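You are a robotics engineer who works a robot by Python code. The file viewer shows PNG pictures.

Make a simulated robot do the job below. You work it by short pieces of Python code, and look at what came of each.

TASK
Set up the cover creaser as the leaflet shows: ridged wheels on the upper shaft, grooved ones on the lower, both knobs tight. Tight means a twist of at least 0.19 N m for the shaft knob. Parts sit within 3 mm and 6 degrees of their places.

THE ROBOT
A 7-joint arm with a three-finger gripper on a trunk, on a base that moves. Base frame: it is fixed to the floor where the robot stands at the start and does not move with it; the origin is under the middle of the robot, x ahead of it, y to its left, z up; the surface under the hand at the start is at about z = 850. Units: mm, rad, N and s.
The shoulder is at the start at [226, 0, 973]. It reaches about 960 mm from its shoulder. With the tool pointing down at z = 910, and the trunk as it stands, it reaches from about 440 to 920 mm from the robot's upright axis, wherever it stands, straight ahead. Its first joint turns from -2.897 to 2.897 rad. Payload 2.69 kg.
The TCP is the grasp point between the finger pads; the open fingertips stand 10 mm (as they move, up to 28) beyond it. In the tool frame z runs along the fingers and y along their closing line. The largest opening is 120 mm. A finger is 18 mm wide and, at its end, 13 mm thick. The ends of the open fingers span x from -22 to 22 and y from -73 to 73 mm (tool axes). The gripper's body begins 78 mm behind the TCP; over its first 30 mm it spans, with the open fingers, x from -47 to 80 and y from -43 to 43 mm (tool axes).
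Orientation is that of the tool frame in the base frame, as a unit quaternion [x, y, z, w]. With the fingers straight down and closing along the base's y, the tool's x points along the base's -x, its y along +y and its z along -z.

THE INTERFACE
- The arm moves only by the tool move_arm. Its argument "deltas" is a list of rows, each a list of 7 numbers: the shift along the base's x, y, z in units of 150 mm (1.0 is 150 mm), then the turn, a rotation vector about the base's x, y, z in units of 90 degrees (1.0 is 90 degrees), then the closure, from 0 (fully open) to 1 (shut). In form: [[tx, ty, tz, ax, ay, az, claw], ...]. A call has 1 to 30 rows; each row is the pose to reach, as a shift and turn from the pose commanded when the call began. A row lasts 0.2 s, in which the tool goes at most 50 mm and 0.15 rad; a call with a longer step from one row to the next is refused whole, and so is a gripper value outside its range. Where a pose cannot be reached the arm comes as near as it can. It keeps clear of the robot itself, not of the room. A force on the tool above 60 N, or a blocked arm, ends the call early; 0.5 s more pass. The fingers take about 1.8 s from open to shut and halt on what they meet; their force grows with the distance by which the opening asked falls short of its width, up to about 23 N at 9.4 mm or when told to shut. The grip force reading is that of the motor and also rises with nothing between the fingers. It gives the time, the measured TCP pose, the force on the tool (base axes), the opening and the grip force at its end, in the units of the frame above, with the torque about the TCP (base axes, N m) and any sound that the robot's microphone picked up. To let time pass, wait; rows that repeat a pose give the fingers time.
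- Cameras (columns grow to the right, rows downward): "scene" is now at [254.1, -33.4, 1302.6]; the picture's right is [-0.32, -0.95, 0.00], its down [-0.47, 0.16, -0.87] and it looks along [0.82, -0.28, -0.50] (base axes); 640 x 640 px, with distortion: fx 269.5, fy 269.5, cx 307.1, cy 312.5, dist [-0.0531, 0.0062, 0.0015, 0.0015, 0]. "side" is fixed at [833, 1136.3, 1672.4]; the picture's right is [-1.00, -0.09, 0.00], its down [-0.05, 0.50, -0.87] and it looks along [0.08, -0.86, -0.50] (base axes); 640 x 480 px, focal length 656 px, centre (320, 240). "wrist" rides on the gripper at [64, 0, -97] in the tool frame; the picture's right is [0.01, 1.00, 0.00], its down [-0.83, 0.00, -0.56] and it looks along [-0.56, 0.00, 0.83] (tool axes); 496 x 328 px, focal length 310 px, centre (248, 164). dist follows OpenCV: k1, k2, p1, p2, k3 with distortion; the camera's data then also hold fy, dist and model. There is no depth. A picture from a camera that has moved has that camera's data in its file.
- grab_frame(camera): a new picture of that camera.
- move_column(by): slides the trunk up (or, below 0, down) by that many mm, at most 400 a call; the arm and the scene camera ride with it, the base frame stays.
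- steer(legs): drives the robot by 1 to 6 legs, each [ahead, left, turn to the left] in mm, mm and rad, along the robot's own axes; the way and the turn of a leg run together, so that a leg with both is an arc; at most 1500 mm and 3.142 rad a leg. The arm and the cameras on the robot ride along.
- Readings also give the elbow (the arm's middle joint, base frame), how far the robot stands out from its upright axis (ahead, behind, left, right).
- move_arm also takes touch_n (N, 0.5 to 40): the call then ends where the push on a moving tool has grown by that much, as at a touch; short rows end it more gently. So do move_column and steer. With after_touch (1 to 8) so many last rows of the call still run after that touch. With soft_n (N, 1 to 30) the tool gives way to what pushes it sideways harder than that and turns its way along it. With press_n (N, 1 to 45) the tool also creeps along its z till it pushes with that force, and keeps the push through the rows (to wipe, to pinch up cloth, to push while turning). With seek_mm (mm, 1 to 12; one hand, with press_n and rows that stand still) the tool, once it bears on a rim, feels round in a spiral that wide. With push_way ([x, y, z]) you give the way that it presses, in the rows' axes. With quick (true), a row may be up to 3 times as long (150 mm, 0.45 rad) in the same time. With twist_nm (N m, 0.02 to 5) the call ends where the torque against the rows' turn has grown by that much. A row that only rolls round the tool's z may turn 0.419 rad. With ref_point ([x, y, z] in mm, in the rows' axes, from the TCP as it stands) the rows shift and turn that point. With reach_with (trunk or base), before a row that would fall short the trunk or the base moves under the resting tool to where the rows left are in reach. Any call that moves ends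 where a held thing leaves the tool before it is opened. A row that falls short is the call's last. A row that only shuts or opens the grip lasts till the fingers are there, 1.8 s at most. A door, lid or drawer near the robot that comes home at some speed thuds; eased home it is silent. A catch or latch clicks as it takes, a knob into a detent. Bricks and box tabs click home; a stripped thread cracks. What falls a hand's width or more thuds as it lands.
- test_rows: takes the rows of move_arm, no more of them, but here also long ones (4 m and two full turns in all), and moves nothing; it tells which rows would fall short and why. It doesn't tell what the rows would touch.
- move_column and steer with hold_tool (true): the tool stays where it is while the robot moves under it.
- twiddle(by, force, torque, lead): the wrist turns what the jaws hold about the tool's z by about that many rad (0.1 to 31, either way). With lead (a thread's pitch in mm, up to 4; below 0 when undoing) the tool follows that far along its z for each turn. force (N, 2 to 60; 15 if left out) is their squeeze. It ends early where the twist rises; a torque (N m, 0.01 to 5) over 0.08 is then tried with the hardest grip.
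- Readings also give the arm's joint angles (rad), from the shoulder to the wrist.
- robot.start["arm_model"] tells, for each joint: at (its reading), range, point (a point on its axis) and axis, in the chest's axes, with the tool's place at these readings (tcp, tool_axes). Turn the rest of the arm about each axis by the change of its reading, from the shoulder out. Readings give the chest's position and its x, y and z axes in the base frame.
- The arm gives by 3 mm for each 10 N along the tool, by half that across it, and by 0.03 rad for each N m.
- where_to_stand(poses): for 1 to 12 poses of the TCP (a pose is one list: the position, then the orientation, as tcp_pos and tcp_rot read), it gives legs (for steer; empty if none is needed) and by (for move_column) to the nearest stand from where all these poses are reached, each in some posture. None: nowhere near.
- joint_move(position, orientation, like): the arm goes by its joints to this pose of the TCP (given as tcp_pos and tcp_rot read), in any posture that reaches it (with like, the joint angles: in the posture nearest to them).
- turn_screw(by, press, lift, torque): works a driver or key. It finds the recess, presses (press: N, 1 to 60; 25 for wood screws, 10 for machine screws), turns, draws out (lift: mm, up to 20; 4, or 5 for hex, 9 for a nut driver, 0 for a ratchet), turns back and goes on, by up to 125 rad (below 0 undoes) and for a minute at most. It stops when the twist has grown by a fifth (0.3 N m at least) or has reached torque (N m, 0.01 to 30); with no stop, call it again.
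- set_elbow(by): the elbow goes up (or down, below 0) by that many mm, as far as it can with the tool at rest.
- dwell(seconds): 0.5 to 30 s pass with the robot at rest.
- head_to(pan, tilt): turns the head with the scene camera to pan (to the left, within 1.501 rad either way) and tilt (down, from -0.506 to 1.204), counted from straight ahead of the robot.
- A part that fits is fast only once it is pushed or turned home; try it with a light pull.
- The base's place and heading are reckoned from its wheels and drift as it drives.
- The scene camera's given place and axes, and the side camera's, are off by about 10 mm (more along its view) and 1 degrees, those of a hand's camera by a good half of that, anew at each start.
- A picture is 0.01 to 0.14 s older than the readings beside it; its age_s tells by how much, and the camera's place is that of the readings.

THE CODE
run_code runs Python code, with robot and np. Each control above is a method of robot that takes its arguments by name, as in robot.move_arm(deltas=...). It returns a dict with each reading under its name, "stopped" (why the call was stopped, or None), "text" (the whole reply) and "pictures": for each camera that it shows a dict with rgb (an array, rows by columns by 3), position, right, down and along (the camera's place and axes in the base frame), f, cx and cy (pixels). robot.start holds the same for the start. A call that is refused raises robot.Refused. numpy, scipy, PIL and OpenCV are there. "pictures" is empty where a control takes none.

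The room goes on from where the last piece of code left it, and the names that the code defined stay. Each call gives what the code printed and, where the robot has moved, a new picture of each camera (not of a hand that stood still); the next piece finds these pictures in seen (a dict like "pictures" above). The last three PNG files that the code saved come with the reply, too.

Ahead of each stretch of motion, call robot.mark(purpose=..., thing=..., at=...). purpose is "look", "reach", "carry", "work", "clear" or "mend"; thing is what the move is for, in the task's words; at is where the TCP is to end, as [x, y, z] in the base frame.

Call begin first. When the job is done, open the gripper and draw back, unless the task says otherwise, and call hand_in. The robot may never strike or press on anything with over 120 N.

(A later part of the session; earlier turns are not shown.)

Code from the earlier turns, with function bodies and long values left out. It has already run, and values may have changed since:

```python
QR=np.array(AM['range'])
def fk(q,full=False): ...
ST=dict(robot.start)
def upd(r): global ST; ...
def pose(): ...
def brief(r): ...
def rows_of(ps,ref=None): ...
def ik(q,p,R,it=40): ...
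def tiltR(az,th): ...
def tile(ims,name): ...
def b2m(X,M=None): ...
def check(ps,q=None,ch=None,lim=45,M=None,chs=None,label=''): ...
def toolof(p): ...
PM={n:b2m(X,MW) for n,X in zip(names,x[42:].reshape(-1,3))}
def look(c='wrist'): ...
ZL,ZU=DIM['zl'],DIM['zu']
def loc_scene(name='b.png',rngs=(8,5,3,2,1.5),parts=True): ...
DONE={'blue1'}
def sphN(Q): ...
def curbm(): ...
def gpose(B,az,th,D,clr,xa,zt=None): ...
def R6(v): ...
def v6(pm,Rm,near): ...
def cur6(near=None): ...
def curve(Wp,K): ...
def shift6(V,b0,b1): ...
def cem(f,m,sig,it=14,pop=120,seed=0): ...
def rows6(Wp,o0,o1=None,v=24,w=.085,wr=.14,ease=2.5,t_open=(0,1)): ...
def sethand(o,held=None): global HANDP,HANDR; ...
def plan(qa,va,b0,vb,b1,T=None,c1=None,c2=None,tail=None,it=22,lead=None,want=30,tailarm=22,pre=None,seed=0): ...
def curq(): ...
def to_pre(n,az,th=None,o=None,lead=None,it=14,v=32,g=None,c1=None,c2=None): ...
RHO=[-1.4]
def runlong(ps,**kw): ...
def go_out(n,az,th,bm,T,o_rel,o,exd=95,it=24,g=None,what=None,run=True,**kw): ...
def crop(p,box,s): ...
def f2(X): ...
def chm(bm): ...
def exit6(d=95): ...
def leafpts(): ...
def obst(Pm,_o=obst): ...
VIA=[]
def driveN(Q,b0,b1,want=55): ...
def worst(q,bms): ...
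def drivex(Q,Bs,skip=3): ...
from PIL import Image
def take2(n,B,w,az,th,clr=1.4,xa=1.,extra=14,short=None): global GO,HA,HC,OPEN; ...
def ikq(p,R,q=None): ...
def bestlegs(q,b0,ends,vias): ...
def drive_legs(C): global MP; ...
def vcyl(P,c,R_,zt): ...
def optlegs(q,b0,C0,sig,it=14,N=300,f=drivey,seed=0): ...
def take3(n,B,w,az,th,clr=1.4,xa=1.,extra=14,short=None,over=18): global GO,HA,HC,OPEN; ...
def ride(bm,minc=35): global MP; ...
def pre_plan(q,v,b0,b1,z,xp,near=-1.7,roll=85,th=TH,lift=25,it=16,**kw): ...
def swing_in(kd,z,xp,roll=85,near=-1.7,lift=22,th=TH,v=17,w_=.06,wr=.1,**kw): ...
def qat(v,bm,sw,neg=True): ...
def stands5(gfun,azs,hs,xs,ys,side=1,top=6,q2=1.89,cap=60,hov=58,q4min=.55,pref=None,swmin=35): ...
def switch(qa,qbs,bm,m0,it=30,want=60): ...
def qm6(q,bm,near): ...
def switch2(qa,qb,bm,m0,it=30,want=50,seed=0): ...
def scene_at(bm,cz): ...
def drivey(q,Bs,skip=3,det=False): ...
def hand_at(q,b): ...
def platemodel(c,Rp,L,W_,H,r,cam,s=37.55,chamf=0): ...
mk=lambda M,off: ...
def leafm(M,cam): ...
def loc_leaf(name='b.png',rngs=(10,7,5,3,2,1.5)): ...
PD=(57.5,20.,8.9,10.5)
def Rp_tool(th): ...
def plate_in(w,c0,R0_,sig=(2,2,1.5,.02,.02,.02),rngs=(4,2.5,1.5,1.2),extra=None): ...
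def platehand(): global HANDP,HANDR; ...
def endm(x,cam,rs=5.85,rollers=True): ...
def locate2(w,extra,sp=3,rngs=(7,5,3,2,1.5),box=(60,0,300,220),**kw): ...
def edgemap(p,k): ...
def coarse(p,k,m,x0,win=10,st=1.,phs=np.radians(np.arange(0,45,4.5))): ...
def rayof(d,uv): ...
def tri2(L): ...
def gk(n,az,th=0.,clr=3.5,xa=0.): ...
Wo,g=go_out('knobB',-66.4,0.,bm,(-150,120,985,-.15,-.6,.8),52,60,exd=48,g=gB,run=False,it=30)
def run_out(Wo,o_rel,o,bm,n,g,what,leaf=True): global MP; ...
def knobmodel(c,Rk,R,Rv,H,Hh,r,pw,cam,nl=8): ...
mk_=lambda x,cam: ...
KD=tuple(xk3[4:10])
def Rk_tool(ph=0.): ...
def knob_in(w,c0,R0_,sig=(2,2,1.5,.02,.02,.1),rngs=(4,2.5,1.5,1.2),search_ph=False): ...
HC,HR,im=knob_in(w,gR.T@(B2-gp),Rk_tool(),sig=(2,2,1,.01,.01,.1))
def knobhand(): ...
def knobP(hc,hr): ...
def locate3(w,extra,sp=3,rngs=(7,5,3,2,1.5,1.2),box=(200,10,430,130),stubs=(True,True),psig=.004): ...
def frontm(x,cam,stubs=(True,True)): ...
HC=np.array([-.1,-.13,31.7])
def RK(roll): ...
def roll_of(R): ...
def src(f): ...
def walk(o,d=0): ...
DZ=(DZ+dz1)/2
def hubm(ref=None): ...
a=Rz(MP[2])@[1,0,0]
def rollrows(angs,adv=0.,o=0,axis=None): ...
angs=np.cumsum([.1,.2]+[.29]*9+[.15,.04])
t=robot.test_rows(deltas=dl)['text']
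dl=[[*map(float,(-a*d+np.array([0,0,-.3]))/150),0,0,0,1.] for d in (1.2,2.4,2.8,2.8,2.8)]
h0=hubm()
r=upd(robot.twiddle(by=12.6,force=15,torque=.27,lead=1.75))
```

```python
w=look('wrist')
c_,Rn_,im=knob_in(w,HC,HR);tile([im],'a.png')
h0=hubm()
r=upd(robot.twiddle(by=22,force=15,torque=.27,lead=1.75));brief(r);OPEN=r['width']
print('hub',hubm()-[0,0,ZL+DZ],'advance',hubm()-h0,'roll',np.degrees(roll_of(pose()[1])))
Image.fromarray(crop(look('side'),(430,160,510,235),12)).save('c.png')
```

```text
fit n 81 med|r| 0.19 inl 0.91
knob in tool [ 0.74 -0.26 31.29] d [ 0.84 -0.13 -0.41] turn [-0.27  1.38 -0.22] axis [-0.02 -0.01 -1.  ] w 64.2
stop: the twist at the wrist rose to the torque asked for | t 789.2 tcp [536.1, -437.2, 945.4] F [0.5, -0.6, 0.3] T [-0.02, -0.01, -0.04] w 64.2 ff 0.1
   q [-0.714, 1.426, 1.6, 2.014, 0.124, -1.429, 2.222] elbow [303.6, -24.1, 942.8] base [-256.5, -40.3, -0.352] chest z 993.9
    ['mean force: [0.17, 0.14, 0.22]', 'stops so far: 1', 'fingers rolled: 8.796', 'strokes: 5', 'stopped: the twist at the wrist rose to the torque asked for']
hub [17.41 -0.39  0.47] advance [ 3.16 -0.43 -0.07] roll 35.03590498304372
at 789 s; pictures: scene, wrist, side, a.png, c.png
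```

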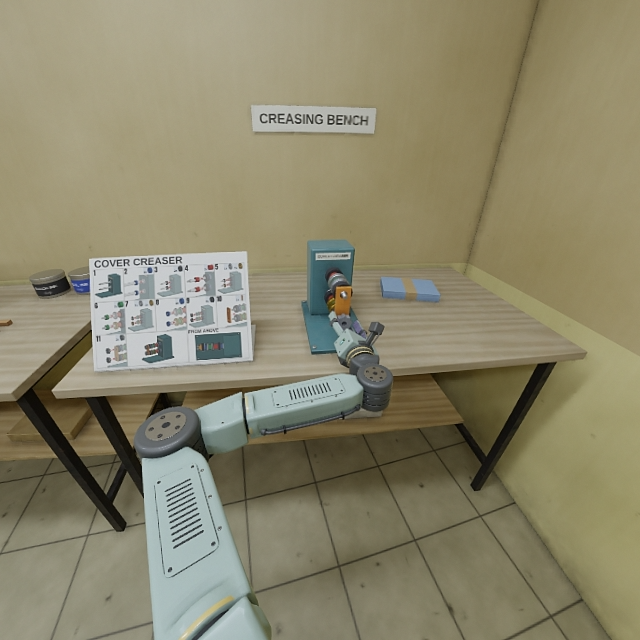

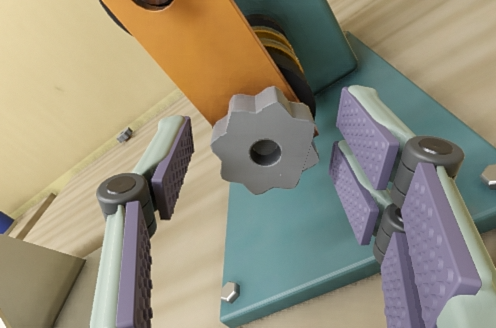

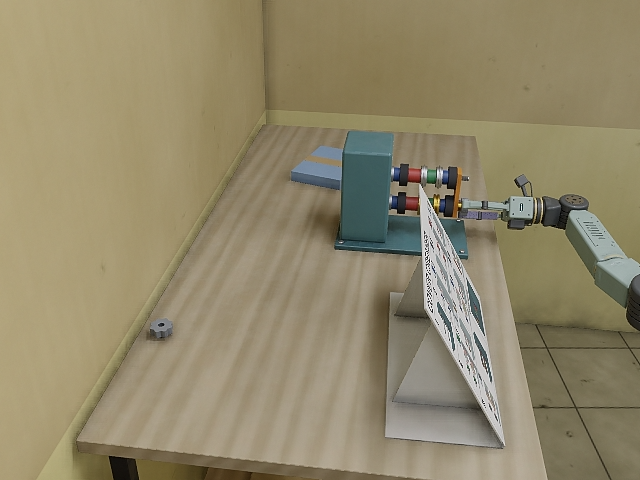

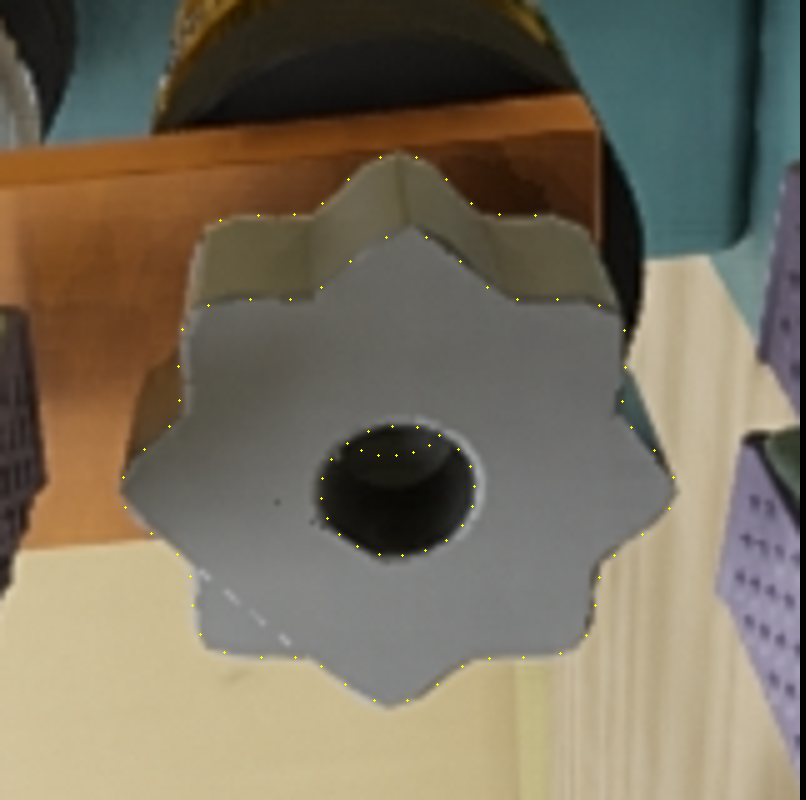

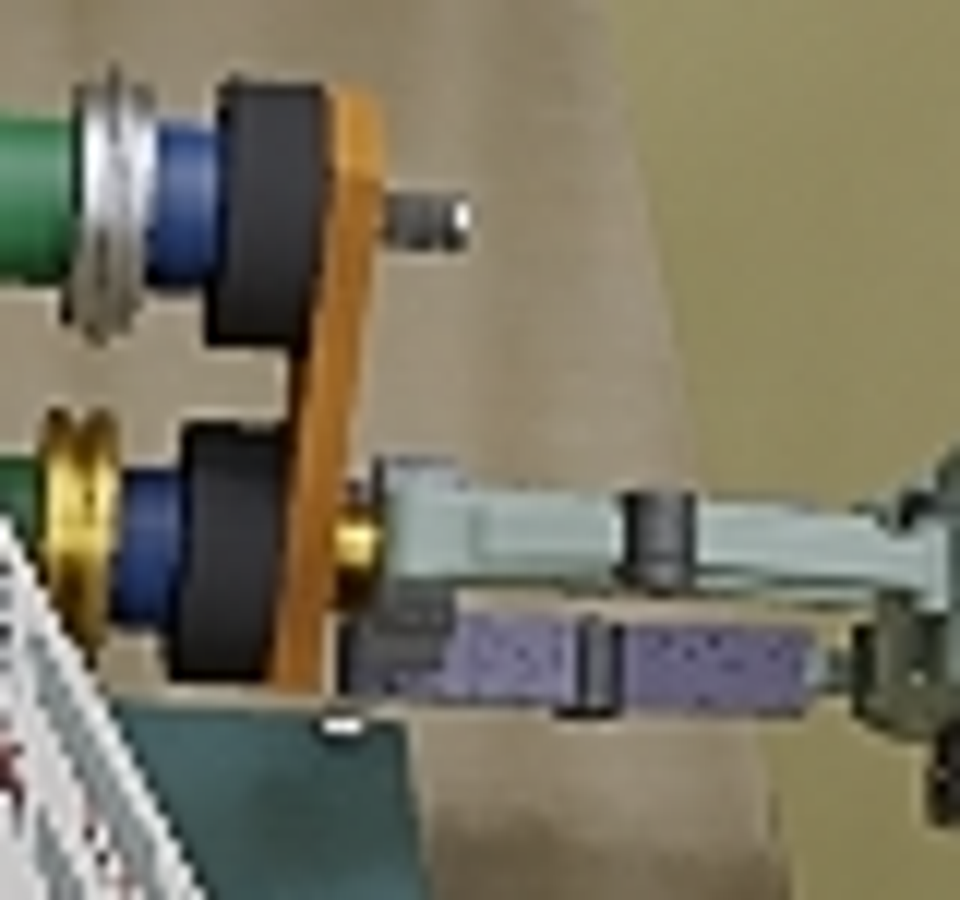

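```python
w=look('wrist');ref=toolof(w)
c_,Rn_,im=knob_in(w,HC,HR,search_ph=True)
M1,dz1=locate3(w,knobP(c_,Rn_),sp=2,rngs=(5,3,2,1.5,1.2),stubs=(False,False),box=(90,0,340,200))
print('hub by picture',b2m(ref[0]+ref[1]@c_,M1)-[0,0,ZL+dz1],'PD',PD,'KD',KD)
tile([im],'b.png')
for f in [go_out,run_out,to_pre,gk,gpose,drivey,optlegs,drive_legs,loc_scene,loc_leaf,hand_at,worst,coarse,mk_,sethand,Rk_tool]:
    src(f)
```

```text
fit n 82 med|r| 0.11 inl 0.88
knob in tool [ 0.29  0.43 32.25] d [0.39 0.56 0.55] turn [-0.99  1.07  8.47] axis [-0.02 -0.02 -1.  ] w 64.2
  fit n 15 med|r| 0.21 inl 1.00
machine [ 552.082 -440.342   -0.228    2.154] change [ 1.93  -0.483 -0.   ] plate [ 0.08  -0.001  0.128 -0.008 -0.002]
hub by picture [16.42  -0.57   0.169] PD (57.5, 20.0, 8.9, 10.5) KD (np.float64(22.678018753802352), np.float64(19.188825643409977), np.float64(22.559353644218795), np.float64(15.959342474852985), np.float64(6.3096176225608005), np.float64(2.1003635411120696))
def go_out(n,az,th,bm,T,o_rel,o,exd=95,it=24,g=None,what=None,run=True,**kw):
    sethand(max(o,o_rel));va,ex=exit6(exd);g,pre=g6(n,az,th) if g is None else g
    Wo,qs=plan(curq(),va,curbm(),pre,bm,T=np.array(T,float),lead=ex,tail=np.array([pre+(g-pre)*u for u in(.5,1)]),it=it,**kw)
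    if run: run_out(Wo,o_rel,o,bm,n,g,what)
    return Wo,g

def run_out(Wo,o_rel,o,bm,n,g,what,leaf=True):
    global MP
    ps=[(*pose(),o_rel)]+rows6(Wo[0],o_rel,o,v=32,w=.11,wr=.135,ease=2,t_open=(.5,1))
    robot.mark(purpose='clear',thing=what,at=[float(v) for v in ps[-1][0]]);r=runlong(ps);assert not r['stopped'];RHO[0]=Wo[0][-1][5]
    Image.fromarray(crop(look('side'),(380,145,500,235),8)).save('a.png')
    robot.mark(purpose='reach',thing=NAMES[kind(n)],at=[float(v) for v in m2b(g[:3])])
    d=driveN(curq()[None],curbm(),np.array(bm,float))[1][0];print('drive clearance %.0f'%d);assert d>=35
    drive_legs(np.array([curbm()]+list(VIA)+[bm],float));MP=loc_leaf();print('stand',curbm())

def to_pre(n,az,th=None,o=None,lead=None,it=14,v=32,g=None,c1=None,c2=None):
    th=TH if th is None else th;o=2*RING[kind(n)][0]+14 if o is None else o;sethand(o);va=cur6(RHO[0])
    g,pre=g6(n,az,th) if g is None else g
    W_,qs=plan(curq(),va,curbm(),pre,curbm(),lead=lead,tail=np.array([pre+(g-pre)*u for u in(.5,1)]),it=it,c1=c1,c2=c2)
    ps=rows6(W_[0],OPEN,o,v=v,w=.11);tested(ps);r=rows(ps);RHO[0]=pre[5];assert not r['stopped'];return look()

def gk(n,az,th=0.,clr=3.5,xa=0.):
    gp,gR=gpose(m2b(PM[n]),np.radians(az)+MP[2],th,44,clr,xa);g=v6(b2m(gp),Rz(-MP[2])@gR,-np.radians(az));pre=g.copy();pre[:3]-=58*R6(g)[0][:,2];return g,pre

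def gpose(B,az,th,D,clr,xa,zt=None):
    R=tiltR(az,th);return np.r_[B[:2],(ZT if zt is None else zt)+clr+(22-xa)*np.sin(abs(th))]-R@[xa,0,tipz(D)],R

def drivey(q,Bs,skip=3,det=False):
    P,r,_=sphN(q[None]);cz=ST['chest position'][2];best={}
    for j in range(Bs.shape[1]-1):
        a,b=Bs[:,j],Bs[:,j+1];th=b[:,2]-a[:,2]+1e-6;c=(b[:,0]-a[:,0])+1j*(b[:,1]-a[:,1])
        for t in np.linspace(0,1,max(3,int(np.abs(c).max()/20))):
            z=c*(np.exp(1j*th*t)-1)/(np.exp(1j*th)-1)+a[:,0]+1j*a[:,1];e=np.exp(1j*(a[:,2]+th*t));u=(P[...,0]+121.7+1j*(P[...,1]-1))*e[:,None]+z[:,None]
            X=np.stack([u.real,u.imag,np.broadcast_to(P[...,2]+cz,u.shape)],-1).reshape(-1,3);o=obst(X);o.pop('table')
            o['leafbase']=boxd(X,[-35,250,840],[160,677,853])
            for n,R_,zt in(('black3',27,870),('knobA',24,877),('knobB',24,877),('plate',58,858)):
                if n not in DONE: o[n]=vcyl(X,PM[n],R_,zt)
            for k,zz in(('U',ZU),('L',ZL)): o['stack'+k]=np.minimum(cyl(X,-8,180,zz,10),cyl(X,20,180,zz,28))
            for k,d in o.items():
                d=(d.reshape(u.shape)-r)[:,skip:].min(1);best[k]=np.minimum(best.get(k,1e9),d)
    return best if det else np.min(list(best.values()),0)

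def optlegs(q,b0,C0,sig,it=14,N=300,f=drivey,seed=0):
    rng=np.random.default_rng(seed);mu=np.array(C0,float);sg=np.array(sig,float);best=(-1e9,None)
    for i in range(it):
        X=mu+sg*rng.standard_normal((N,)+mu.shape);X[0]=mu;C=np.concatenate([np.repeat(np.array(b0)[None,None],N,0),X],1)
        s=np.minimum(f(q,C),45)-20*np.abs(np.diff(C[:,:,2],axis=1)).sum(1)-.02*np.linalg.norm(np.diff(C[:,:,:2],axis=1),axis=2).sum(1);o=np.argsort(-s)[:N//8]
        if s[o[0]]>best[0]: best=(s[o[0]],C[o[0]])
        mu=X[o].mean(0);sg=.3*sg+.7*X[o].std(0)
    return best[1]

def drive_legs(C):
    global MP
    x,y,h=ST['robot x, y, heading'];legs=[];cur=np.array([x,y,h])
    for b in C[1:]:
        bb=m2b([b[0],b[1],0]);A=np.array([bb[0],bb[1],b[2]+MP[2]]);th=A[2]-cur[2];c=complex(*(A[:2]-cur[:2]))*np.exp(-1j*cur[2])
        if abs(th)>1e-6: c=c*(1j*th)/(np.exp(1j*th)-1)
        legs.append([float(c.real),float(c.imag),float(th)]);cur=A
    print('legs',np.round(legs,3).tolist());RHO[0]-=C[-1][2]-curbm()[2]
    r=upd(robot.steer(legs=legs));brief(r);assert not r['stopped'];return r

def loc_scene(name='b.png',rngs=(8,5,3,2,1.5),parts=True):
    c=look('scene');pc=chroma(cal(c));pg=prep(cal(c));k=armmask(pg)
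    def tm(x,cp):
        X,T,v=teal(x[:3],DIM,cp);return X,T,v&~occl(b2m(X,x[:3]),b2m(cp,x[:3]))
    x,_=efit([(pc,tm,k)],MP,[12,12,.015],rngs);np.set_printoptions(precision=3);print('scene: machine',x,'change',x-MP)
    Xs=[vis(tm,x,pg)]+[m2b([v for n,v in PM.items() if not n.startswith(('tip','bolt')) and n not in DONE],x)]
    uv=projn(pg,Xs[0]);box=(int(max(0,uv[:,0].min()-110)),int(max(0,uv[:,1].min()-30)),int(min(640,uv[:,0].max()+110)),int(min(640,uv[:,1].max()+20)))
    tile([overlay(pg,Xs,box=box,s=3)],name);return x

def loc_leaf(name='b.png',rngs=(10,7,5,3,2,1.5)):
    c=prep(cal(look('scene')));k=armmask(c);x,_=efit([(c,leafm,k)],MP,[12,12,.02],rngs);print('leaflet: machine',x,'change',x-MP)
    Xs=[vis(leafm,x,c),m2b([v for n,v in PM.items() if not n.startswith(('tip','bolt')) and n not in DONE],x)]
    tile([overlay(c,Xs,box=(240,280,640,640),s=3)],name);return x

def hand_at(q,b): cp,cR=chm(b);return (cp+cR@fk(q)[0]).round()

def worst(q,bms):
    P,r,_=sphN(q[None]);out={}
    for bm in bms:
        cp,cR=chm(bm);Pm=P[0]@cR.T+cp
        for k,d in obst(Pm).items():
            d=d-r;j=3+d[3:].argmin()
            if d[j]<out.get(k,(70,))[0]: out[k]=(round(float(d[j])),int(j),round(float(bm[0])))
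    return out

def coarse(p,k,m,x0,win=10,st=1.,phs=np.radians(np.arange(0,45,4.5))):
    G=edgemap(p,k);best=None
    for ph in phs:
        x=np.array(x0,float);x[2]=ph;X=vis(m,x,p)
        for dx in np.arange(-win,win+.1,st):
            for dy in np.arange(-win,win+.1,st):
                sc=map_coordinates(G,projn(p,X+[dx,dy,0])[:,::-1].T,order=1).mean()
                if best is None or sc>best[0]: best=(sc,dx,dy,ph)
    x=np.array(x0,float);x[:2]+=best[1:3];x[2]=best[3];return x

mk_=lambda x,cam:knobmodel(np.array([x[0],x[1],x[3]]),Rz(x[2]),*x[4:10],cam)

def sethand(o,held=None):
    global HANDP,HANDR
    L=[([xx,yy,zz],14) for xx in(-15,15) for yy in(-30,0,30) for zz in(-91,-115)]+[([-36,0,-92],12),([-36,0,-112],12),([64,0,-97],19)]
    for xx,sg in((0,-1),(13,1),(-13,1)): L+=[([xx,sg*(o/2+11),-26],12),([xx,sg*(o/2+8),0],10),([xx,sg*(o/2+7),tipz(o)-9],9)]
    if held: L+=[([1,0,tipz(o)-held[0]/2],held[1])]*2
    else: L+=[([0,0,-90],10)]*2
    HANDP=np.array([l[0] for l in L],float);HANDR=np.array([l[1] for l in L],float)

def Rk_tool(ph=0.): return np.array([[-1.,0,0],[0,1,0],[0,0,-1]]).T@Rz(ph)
at 789 s; pictures: a.png, b.png
```

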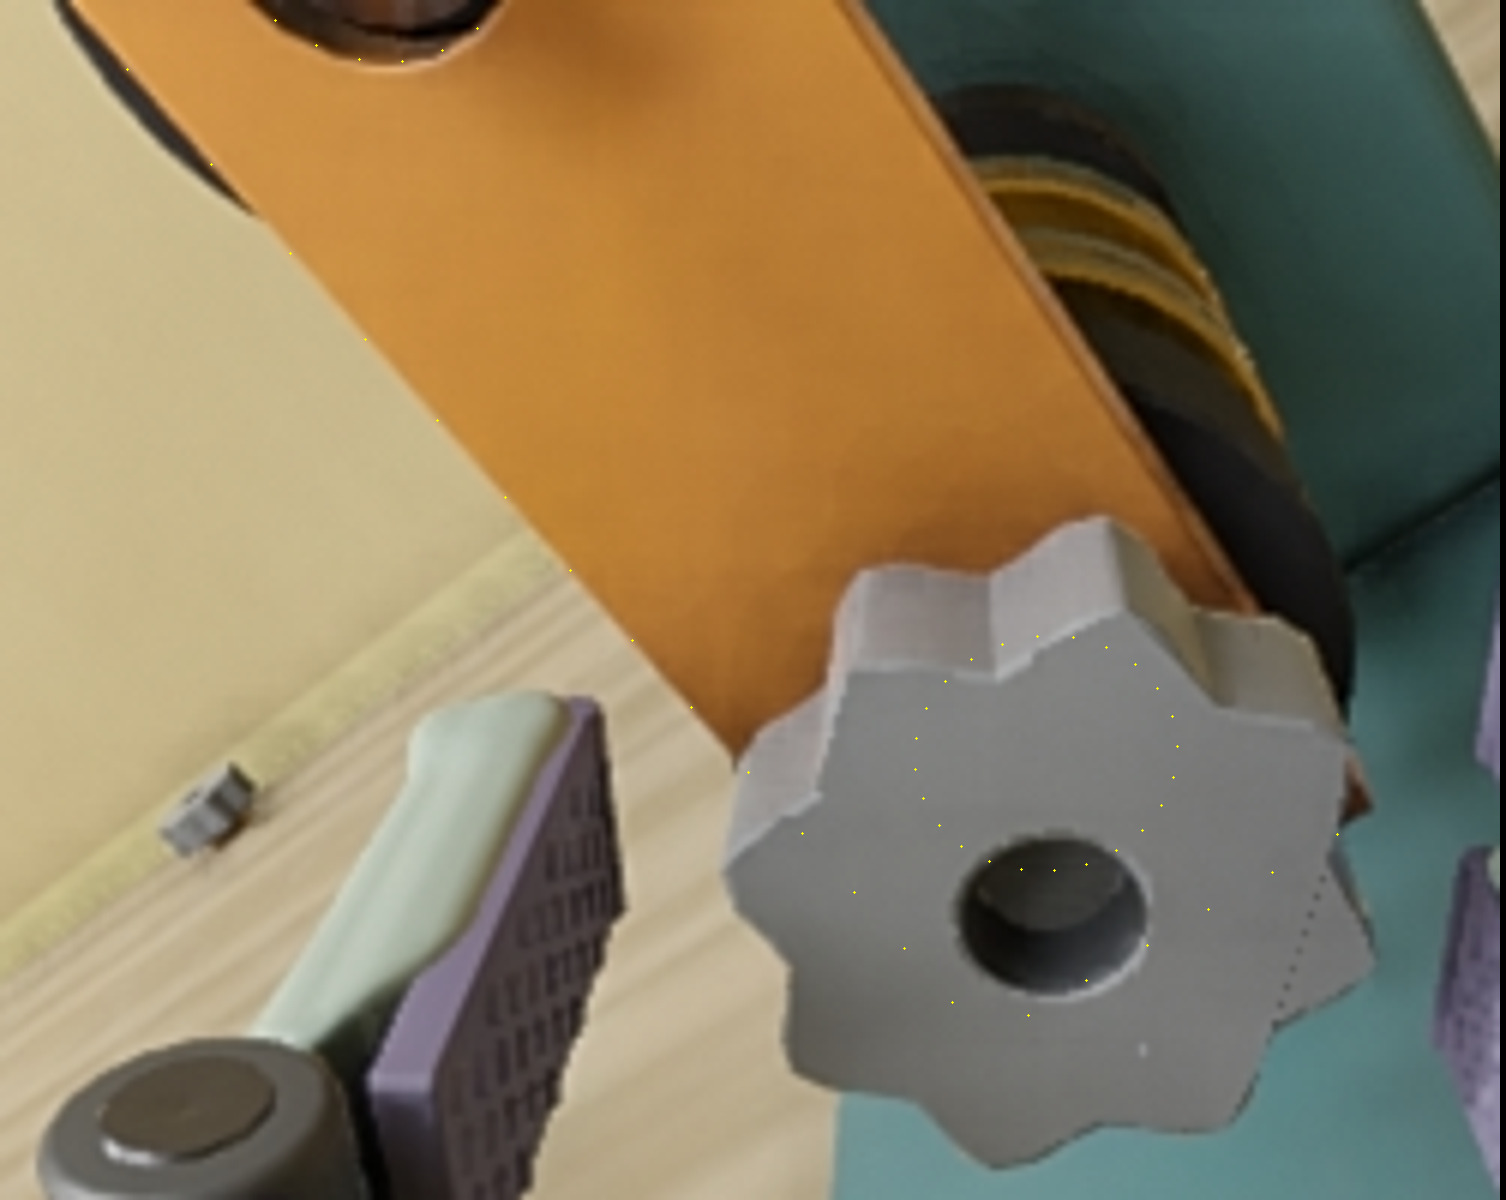

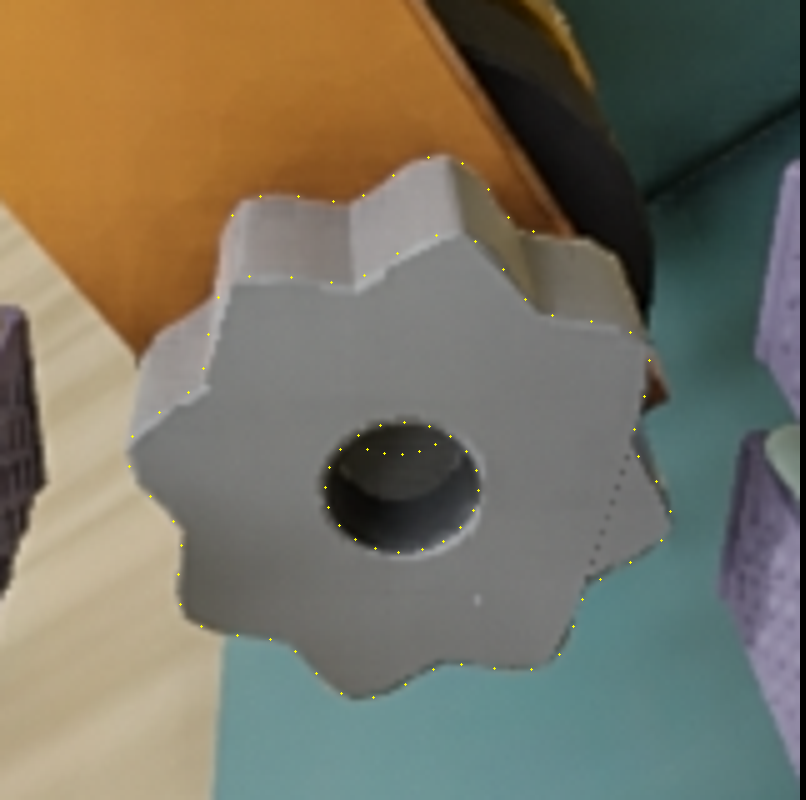

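```python
DONE_before=set(DONE);print(DONE, PM['knobA'], RHO, VIA)
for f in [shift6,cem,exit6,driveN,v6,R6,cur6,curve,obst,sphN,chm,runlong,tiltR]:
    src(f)
np.set_printoptions(precision=2,suppress=True)
print(Wo)
import dis
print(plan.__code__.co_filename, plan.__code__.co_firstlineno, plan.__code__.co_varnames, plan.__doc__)
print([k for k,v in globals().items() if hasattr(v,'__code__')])
```

```text
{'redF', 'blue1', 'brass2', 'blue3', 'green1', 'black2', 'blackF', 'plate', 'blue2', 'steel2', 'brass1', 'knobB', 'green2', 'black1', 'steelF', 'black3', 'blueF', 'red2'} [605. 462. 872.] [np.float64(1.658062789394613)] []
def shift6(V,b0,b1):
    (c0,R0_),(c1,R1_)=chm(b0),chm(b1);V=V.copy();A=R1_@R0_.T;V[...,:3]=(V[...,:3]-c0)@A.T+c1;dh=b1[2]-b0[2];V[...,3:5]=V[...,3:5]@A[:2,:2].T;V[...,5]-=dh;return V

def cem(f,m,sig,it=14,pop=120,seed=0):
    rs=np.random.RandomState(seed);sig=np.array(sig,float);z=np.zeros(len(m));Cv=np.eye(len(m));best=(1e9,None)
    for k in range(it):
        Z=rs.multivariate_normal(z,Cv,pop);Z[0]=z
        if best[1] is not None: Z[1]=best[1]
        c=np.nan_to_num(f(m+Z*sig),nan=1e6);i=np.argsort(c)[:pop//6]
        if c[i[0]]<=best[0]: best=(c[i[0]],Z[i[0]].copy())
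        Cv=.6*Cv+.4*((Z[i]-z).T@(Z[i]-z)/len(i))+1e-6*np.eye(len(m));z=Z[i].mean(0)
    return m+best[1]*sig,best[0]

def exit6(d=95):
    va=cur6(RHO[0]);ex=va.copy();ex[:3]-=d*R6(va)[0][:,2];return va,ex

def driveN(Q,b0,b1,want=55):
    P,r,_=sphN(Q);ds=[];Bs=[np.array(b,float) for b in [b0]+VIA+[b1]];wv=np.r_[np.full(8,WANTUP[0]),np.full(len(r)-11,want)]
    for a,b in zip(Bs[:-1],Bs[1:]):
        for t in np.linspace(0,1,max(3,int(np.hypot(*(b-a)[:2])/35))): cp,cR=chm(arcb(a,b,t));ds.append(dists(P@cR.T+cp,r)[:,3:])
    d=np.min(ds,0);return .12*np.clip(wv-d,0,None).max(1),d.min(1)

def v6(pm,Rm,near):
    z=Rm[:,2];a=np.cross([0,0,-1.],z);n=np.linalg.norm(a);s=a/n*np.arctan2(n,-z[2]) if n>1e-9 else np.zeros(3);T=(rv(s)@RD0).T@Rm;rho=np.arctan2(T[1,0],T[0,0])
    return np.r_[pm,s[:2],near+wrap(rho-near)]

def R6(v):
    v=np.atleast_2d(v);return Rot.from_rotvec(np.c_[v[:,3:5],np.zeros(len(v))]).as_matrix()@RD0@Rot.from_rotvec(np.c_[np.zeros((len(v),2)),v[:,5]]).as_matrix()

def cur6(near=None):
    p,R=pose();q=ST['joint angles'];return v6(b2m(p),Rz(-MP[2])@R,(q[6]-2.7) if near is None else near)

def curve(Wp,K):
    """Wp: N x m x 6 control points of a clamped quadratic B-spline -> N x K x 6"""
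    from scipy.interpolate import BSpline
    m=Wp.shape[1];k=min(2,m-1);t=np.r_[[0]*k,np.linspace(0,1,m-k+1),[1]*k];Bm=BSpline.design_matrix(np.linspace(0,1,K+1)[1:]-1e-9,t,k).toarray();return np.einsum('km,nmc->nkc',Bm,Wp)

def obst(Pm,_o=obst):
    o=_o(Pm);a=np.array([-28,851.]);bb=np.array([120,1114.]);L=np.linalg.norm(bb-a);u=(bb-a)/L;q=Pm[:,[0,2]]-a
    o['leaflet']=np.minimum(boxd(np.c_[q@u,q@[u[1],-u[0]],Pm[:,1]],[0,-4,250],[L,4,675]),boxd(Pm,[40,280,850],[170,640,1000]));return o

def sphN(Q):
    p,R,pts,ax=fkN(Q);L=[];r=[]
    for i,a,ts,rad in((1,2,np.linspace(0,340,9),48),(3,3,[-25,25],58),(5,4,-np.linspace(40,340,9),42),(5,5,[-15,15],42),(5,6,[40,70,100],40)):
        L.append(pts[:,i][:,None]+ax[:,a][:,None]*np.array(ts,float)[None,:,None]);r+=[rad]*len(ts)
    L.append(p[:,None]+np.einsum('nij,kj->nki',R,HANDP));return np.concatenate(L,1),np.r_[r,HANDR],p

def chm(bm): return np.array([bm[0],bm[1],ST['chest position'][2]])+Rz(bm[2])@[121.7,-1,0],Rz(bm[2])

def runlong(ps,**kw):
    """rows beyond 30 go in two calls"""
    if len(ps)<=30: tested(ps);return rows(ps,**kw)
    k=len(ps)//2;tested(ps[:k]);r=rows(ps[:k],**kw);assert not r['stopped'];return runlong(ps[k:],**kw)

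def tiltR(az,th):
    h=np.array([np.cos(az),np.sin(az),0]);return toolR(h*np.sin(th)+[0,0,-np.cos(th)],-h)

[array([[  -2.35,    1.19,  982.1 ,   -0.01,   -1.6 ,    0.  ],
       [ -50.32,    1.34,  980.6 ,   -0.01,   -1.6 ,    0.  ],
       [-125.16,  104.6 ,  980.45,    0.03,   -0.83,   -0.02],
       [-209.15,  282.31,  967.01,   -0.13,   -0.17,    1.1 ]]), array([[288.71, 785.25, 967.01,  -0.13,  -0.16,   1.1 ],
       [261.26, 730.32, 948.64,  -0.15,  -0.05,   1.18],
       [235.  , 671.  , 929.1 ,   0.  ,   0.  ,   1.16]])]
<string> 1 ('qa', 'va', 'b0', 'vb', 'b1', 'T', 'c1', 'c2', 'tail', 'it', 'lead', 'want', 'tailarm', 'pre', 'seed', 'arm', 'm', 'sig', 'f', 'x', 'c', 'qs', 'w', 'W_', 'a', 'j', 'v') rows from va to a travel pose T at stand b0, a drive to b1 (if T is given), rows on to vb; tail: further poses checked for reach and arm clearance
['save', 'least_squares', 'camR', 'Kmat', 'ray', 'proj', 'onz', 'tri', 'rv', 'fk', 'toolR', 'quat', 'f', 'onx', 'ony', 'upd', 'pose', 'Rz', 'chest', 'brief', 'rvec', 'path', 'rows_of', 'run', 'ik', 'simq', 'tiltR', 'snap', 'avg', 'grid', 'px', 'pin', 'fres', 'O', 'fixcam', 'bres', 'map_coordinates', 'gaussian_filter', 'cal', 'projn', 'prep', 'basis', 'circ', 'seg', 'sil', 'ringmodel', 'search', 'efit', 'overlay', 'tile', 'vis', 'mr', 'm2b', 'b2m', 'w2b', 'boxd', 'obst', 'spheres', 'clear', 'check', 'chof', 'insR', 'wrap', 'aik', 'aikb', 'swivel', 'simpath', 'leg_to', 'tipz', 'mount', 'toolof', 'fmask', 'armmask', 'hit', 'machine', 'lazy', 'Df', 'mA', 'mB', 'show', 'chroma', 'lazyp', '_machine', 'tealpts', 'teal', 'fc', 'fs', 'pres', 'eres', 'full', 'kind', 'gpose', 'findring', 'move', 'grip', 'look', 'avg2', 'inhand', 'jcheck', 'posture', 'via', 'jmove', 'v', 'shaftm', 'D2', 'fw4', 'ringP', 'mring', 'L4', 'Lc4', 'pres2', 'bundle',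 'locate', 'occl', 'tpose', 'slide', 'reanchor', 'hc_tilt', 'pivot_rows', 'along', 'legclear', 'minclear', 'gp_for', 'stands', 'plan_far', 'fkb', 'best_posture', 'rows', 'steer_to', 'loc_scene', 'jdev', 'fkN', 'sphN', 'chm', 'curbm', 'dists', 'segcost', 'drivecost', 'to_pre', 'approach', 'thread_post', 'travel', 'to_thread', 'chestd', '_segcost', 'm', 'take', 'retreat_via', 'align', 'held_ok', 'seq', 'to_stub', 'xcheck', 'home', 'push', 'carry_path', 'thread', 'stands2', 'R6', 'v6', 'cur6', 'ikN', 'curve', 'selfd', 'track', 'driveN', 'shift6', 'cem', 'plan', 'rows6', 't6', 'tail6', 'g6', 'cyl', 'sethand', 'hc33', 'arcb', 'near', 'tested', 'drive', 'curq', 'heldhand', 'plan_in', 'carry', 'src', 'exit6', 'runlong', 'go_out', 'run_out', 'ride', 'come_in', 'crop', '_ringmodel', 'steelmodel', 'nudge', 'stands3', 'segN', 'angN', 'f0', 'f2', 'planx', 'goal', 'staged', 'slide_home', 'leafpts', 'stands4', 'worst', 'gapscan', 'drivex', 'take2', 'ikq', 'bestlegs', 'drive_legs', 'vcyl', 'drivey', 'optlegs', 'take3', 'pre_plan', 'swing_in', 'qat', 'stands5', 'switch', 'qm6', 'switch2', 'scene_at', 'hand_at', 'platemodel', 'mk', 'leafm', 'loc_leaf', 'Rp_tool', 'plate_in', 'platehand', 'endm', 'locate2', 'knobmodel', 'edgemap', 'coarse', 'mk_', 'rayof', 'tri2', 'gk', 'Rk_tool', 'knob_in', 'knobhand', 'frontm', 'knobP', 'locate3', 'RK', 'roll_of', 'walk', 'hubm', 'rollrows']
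at 789 s; pictures: none, as the robot has not moved
```

```python
RHO[0]=cur6(-.6)[5];print('cur6',cur6(RHO[0]),'bm',curbm(),'q',curq(),'chest',ST['chest position'],ST['trunk travel left (down, up)'])
VIA[:]=[(-880,730,-.14)]
OPEN=64
import time
res={}
for bm,az,th in (((-370,800,-.14),-30.5,30),((-370,830,-.2),-30.5,33),((-370,780,-.14),-30.5,30)):
    t0=time.time();VIA[:]=[(-880,bm[1]-500*np.tan(bm[2])*-1*-1*-1 if False else bm[1]+510*np.tan(-bm[2])*0-70,bm[2])]
    print(bm,az,th,VIA)
    g_=gk('knobA',az,np.radians(th),3.5,4.5)
    Wo_,g=go_out('knobA',az,np.radians(th),bm,[-209,282,967,-.13,-.3,.6],64,64,exd=70,g=g_,run=False)
    res[(bm,az,th)]=(Wo_,g,list(VIA));print(Wo_,time.time()-t0)
```

```text
cur6 [-14.29  -0.58 945.4    0.    -1.55  -2.53] bm [-876.03  207.14   -0.12] q [-0.71  1.43  1.6   2.01  0.12 -1.43  2.22] chest [-137.7, -81.1, 993.9] [-571.0, 42.0]
(-370, 800, -0.14) -30.5 30 [(-880, np.float64(730.0), -0.14)]
plan cost 5.30
   {'arm': 145.37, 'hand': 22.82, 'short': 0.0, 'mg': 0.27, 'self': 30.25, 'len': 291.43, 'step': 0.4}
   {'drive': 58.43}
   {'arm': 56.23, 'hand': 27.7, 'short': 0.0, 'mg': 0.09, 'self': 38.15, 'len': 373.66, 'step': 0.08}
   {'arm': 39.09, 'hand': 2.71, 'short': 0.0, 'mg': 0.07, 'self': 78.37, 'len': 58.0, 'step': 0.09}
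   q [-1.42  1.55  1.42  1.6   0.56  0.97  1.64] [-0.25  1.88  1.71  0.91  1.38  1.15  2.86] [-0.15  1.79  1.74  0.75  1.4   1.1   2.93]
   ctrl [[-84, -1, 947, 0.0, -1.6, -2.5], [-98, 108, 941, -0.8, -1.8, -1.3], [-85, 242, 965, -1.1, -0.5, -1.5]]
   ctrl [[493, 621, 962, -0.5, -0.2, 0.2], [571, 482, 939, -0.3, -0.5, 0.5]]
[array([[-14.29,  -0.58, 945.4 ,   0.  ,  -1.55,  -2.53],
       [-84.28,  -0.65, 946.56,   0.  ,  -1.55,  -2.53],
       [-97.8 , 107.62, 940.79,  -0.83,  -1.84,  -1.34],
       [-84.65, 241.94, 965.12,  -1.11,  -0.5 ,  -1.47]]), array([[421.83, 822.36, 965.12,  -1.12,  -0.48,  -1.45],
       [492.51, 621.24, 961.73,  -0.45,  -0.23,   0.16],
       [571.44, 481.77, 938.62,  -0.27,  -0.45,   0.53]])] 24.301148414611816
(-370, 830, -0.2) -30.5 33 [(-880, np.float64(760.0), -0.2)]
plan cost 4.81
   {'arm': 145.43, 'hand': 22.97, 'short': 0.0, 'mg': 0.21, 'self': 25.18, 'len': 310.19, 'step': 0.4}
   {'drive': 58.15}
   {'arm': 71.2, 'hand': 30.75, 'short': 0.0, 'mg': 0.09, 'self': 35.75, 'len': 375.12, 'step': 0.08}
   {'arm': 48.36, 'hand': 3.53, 'short': 0.0, 'mg': 0.12, 'self': 76.31, 'len': 58.0, 'step': 0.1}
   q [-1.41  1.58  1.31  1.59  0.81  1.05  2.56] [-0.32  1.89  1.72  0.97  1.41  1.08  2.8 ] [-0.21  1.79  1.76  0.79  1.43  1.04  2.88]
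   ctrl [[-84, -1, 947, 0.0, -1.6, -2.5], [-84, 147, 949, -0.9, -1.7, -1.2], [-80, 265, 988, -0.9, -0.5, -0.4]]
   ctrl [[493, 695, 958, -0.4, -0.2, 0.4], [568, 484, 937, -0.3, -0.5, 0.5]]
[array([[-14.29,  -0.58, 945.4 ,   0.  ,  -1.55,  -2.53],
       [-84.28,  -0.65, 946.56,   0.  ,  -1.55,  -2.53],
       [-84.37, 146.87, 948.57,  -0.9 ,  -1.68,  -1.23],
       [-80.05, 265.3 , 987.68,  -0.92,  -0.53,  -0.38]]), array([[428.1 , 827.78, 987.68,  -0.96,  -0.46,  -0.3 ],
       [493.18, 694.63, 958.38,  -0.45,  -0.24,   0.4 ],
       [568.03, 483.77, 937.26,  -0.29,  -0.5 ,   0.53]])] 25.979530811309814
(-370, 780, -0.14) -30.5 30 [(-880, np.float64(710.0), -0.14)]
plan cost 5.02
   {'arm': 139.47, 'hand': 22.97, 'short': 0.0, 'mg': 0.26, 'self': 32.44, 'len': 309.24, 'step': 0.39}
   {'drive': 55.51}
   {'arm': 54.73, 'hand': 27.7, 'short': 0.0, 'mg': 0.11, 'self': 51.13, 'len': 367.49, 'step': 0.1}
   {'arm': 39.86, 'hand': 2.71, 'short': 0.0, 'mg': 0.08, 'self': 76.59, 'len': 58.0, 'step': 0.09}
   q [-1.39  1.54  1.24  1.62  0.84  0.84  2.31] [-0.31  1.89  1.69  0.96  1.38  1.15  2.86] [-0.21  1.79  1.73  0.81  1.41  1.1   2.93]
   ctrl [[-84, -1, 947, 0.0, -1.6, -2.5], [-51, 132, 984, -0.9, -1.8, -1.5], [-46, 256, 1040, -1.0, -0.8, -0.7]]
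   ctrl [[521, 657, 964, -0.9, -0.4, 0.2], [571, 482, 939, -0.3, -0.5, 0.5]]
[array([[ -14.29,   -0.58,  945.4 ,    0.  ,   -1.55,   -2.53],
       [ -84.28,   -0.65,  946.56,    0.  ,   -1.55,   -2.53],
       [ -50.66,  131.95,  983.75,   -0.87,   -1.82,   -1.51],
       [ -46.14,  255.7 , 1040.45,   -0.99,   -0.78,   -0.67]]), array([[ 460.55,  815.51, 1040.45,   -1.  ,   -0.77,   -0.65],
       [ 520.85,  656.67,  963.68,   -0.9 ,   -0.41,    0.15],
       [ 571.44,  481.77,  938.62,   -0.27,   -0.45,    0.53]])] 23.621910333633423
at 789 s; pictures: none, as the robot has not moved
```

```python
RHO[0]=cur6(3.7)[5];print(RHO)
res={}
for bm,az,th in (((-370,830,-.2),-30.5,33),((-370,800,-.14),-30.5,31)):
    VIA[:]=[(-880,bm[1]-70,bm[2])]
    print(bm,az,th,VIA)
    g_=gk('knobA',az,np.radians(th),3.5,4.5)
    Wo_,g=go_out('knobA',az,np.radians(th),bm,[-190,282,975,-.13,-.35,1.0],64,64,exd=70,g=g_,run=False)
    res[(bm,az,th)]=(Wo_,g,list(VIA))
```

```text
[np.float64(3.7520317656524886)]
(-370, 830, -0.2) -30.5 33 [(-880, 760, -0.2)]
plan cost 4.16
   {'arm': 145.9, 'hand': 22.95, 'short': 0.0, 'mg': 0.23, 'self': 66.25, 'len': 308.74, 'step': 0.32}
   {'drive': 59.18}
   {'arm': 60.46, 'hand': 30.75, 'short': 0.0, 'mg': 0.25, 'self': 67.38, 'len': 372.26, 'step': 0.11}
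   {'arm': 41.87, 'hand': 3.53, 'short': 0.0, 'mg': 0.24, 'self': 103.53, 'len': 58.0, 'step': 0.1}
   q [-1.14  1.5   0.94  1.77 -1.4  -1.64  1.04] [-0.26  1.56  1.07  0.97 -1.09 -1.42 -0.29] [-0.18  1.52  1.1   0.79 -1.07 -1.3  -0.21]
   ctrl [[-84, -1, 947, 0.0, -1.6, 3.8], [-94, 125, 972, -0.6, -1.2, 3.6], [-82, 256, 1011, -0.2, -0.6, 1.7]]
   ctrl [[485, 637, 966, -0.2, -0.5, 1.0], [568, 484, 937, -0.3, -0.5, 0.5]]
(-370, 800, -0.14) -30.5 31 [(-880, 730, -0.14)]
plan cost 3.96
   {'arm': 145.8, 'hand': 22.95, 'short': 0.0, 'mg': 0.26, 'self': 64.56, 'len': 310.37, 'step': 0.16}
   {'drive': 57.34}
   {'arm': 53.73, 'hand': 28.72, 'short': 0.0, 'mg': 0.23, 'self': 65.59, 'len': 384.1, 'step': 0.18}
   {'arm': 27.0, 'hand': 2.99, 'short': 0.0, 'mg': 0.24, 'self': 106.94, 'len': 58.0, 'step': 0.09}
   q [-1.13  1.52  0.97  1.74 -1.34 -1.58  2.11] [-0.19  1.53  0.98  0.95 -1.03 -1.49 -0.24] [-0.12  1.5   1.    0.79 -1.01 -1.37 -0.17]
   ctrl [[-84, -1, 947, 0.0, -1.6, 3.8], [-80, 125, 971, -0.2, -1.2, 3.8], [-57, 259, 1014, -0.2, -0.6, 2.8]]
   ctrl [[504, 653, 982, -0.1, -0.5, 1.4], [570, 482, 938, -0.3, -0.5, 0.5]]
at 789 s; pictures: none, as the robot has not moved
```

```python
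for q_,bm in (([-0.18,1.52,1.1,0.79,-1.07,-1.3,-0.21],(-370,830,-.2)),([-0.12,1.5,1.,0.79,-1.01,-1.37,-0.17],(-370,800,-.14))):
    q_=np.array(q_);print(worst(q_,[bm]));cp,cR=chm(bm);print((fk(q_,True)[2]@cR.T+cp).round())
def evalg(bm,az,th,q_):
    g,pre=gk('knobA',az,np.radians(th),3.5,4.5);cp,cR=chm(bm)
    q1,e=ik(q_,cR.T@(g[:3]-cp),cR.T@R6(g)[0],it=100);P,r,_=sphN(q1[None]);Pm=P[0]@cR.T+cp;o=obst(Pm)
    d={k:round(float((v-r)[3:25].min())) for k,v in o.items() if (v-r)[3:25].min()<90}
    print(bm,az,th,'err %.1f'%e,q1,'mg %.2f'%np.minimum(q1-QR[:,0],QR[:,1]-q1).min(),d)
print(QR.T)
for bm in ((-370,830,-.2),(-370,860,-.2),(-370,860,-.3),(-370,900,-.3)):
    for az,th in ((-30.5,33),(-30.5,38),(-53,36)):
        evalg(bm,az,th,np.array([-0.18,1.52,1.1,0.79,-1.07,-1.3,-0.21]))
```

```text
{'table': (4, 45, -370), 'leaflet': (43, 10, -370), 'wall': (2, 48, -370)}
[[-153.  785. 1094.]
 [-153.  785.  994.]
 [ -45.  783.  988.]
 [ 207.  746.  992.]
 [ 313.  693. 1012.]
 [ 486.  535. 1082.]
 [ 519.  516. 1023.]]
{'table': (11, 45, -370), 'leaflet': (28, 10, -370), 'wall': (2, 48, -370)}
[[-151.  768. 1094.]
 [-151.  768.  994.]
 [ -43.  766.  986.]
 [ 209.  731.  987.]
 [ 316.  681. 1011.]
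 [ 492.  531. 1092.]
 [ 523.  512. 1033.]]
[[-2.86 -1.15 -2.57  0.03 -2.86 -2.01 -3.  ]
 [ 2.86  2.16  2.57  2.57  2.86  2.01  3.  ]]
(-370, 830, -0.2) -30.5 33 err 0.0 [-0.18  1.53  1.1   0.79 -1.07 -1.3  -0.21] mg 0.64 {'table': 63, 'leaflet': 42, 'wall': 73}
(-370, 830, -0.2) -30.5 38 err 0.1 [-0.26  1.47  1.11  0.96 -1.03 -1.25 -0.29] mg 0.69 {'table': 45, 'leaflet': 70, 'wall': 84}
(-370, 830, -0.2) -53 36 err 0.0 [-0.19  1.51  1.    0.68 -1.27 -1.27  0.33] mg 0.65 {'table': 61, 'leaflet': 48, 'wall': 55}
(-370, 860, -0.2) -30.5 33 err 0.0 [-0.08  1.55  1.1   0.67 -1.07 -1.27 -0.2 ] mg 0.61 {'table': 73, 'leaflet': 37, 'wall': 73}
(-370, 860, -0.2) -30.5 38 err 0.0 [-0.18  1.5   1.11  0.87 -1.02 -1.22 -0.29] mg 0.67 {'table': 52, 'leaflet': 70, 'wall': 83}
(-370, 860, -0.2) -53 36 err 0.0 [-0.1   1.54  1.    0.56 -1.27 -1.24  0.35] mg 0.53 {'table': 73, 'leaflet': 44, 'wall': 55}
(-370, 860, -0.3) -30.5 33 err 0.0 [-0.23  1.54  1.09  0.7  -1.07 -1.29 -0.18] mg 0.62 {'table': 69, 'leaflet': 31, 'wall': 73}
(-370, 860, -0.3) -30.5 38 err 0.0 [-0.32  1.48  1.1   0.89 -1.02 -1.23 -0.27] mg 0.68 {'table': 49, 'leaflet': 62, 'wall': 83}
(-370, 860, -0.3) -53 36 err 0.0 [-0.24  1.53  0.99  0.58 -1.27 -1.26  0.37] mg 0.55 {'table': 70, 'leaflet': 35, 'wall': 55}
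(-370, 900, -0.3) -30.5 33 err 0.0 [-0.08  1.59  1.09  0.48 -1.07 -1.23 -0.13] mg 0.45 {'table': 86, 'leaflet': 16, 'wall': 73}
(-370, 900, -0.3) -30.5 38 err 0.0 [-0.2   1.52  1.1   0.75 -1.02 -1.2  -0.26] mg 0.65 {'table': 60, 'leaflet': 60, 'wall': 83}
(-370, 900, -0.3) -53 36 err 0.0 [-0.06  1.61  0.97  0.28 -1.28 -1.2   0.48] mg 0.24 {'leaflet': 9, 'wall': 56}
at 789 s; pictures: none, as the robot has not moved
```

```python
bmA=(-370,830,-.2);azA=-30.5;thA=np.radians(36)
VIA[:]=[(-880,790,-.2)]
gA=gk('knobA',azA,thA,3.,5.5)
Wo,g=go_out('knobA',azA,thA,bmA,[-120,265,1000,-.2,-.6,1.6],64,64,exd=60,g=gA,run=False,it=30)
ps=rows6(Wo[0],64,64,v=32,w=.11,wr=.135,ease=2);print(len(ps));qe=check(ps,lim=70)
print(robot.test_rows(deltas=rows_of(ps[:30]))['text'])
C=np.array([curbm()]+list(VIA)+[bmA],float)
print({k:v.round() for k,v in drivey(qe,C[None],det=True).items() if v<120})
```

```text
plan cost 3.70
   {'arm': 143.84, 'hand': 22.19, 'short': 0.0, 'mg': 0.28, 'self': 68.78, 'len': 292.38, 'step': 0.16}
   {'drive': 55.29}
   {'arm': 42.31, 'hand': 33.05, 'short': 0.0, 'mg': 0.28, 'self': 70.28, 'len': 354.29, 'step': 0.15}
   {'arm': 35.44, 'hand': 3.68, 'short': 0.0, 'mg': 0.34, 'self': 110.99, 'len': 58.0, 'step': 0.1}
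   q [-1.09  1.5   0.94  1.66 -1.39 -1.61  2.22] [-0.27  1.45  0.94  1.07 -0.93 -1.45 -0.29] [-0.19  1.44  0.96  0.89 -0.91 -1.32 -0.22]
   ctrl [[-74, -1, 946, 0.0, -1.6, 3.8], [-56, 116, 971, -0.1, -1.2, 3.6], [-52, 254, 1007, -0.2, -0.6, 2.8]]
   ctrl [[521, 653, 976, -0.3, -0.5, 1.7], [565, 485, 935, -0.3, -0.5, 0.5]]
15
 n 15 err 0.0 q [-1.08  1.49  0.93  1.68 -1.38 -1.63  2.21] margin [1.74 0.68 0.97 0.31 1.49 0.38 0.67] maxstep 0.18 elbow [244. 104. 985.] {('table', 'knuckle'): (49, 0), ('baseplate', 'knuckle'): (45, 0), ('shaftU', 'knuckle'): (55, 0), ('shaftL', 'knuckle'): (43, 0)}
every row is in reach
{'leaflet': array([51.]), 'leafbase': array([118.])}
at 789 s; pictures: scene, wrist, side
```

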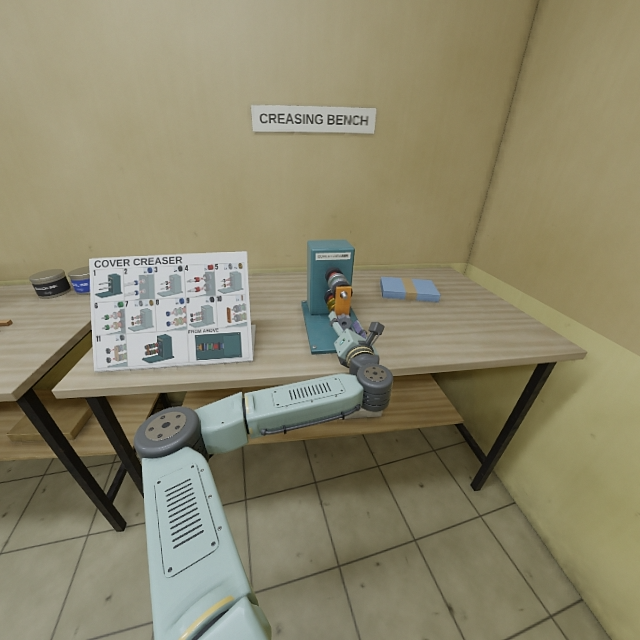

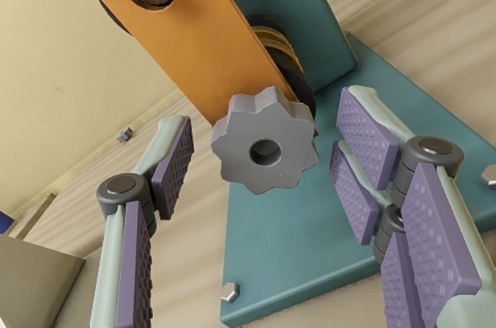

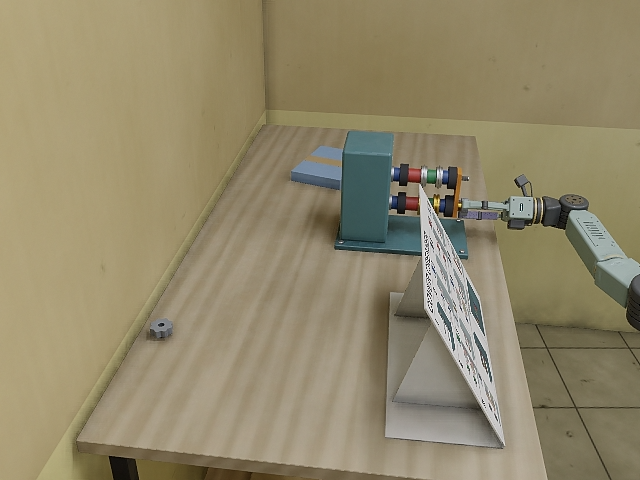

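```python
run_out(Wo,64,64,bmA,'knobA',g,'lower shaft knob')
print(curq(),ST['elbow'],hand_at(curq(),curbm()))
```

```text
stop: None | t 792.8 tcp [556.5, -181.4, 1006.9] F [-0.3, -0.6, -0.5] T [0.0, 0.0, 0.04] w 64.2 ff 0.1
   q [-1.08, 1.48, 0.925, 1.688, -1.363, -1.634, 2.211] elbow [245.1, 102.9, 981.0] base [-256.5, -40.3, -0.352] chest z 993.9
    ["joints allow a turn about the tool's z of: [0.698, -5.236]", 'stops so far: 1']
drive clearance 52
legs [[-98.033, 574.715, -0.076], [491.887, 140.524, 0.0]]
stop: None | t 800.6 tcp [1163.3, 207.9, 1004.9] F [0.7, -0.2, 0.5] T [0.01, -0.01, 0.01] w 64.2 ff 0.0
   q [-1.08, 1.48, 0.925, 1.688, -1.363, -1.635, 2.211] elbow [878.7, 522.0, 979.7] base [371.7, 438.1, -0.463] chest z 994.1
    ['stops so far: 1']
  fit n 42 med|r| 0.44 inl 0.69
leaflet: machine [ 536.9  -445.56   -0.23] change [-13.26  -5.7   -0.  ]
stand [-363.19  822.34   -0.23]
[-1.08  1.48  0.93  1.69 -1.36 -1.64  2.21] [878.7, 522.0, 979.7] [ 457.  778. 1007.]
at 801 s; pictures: scene, wrist, side, a.png, b.png
```

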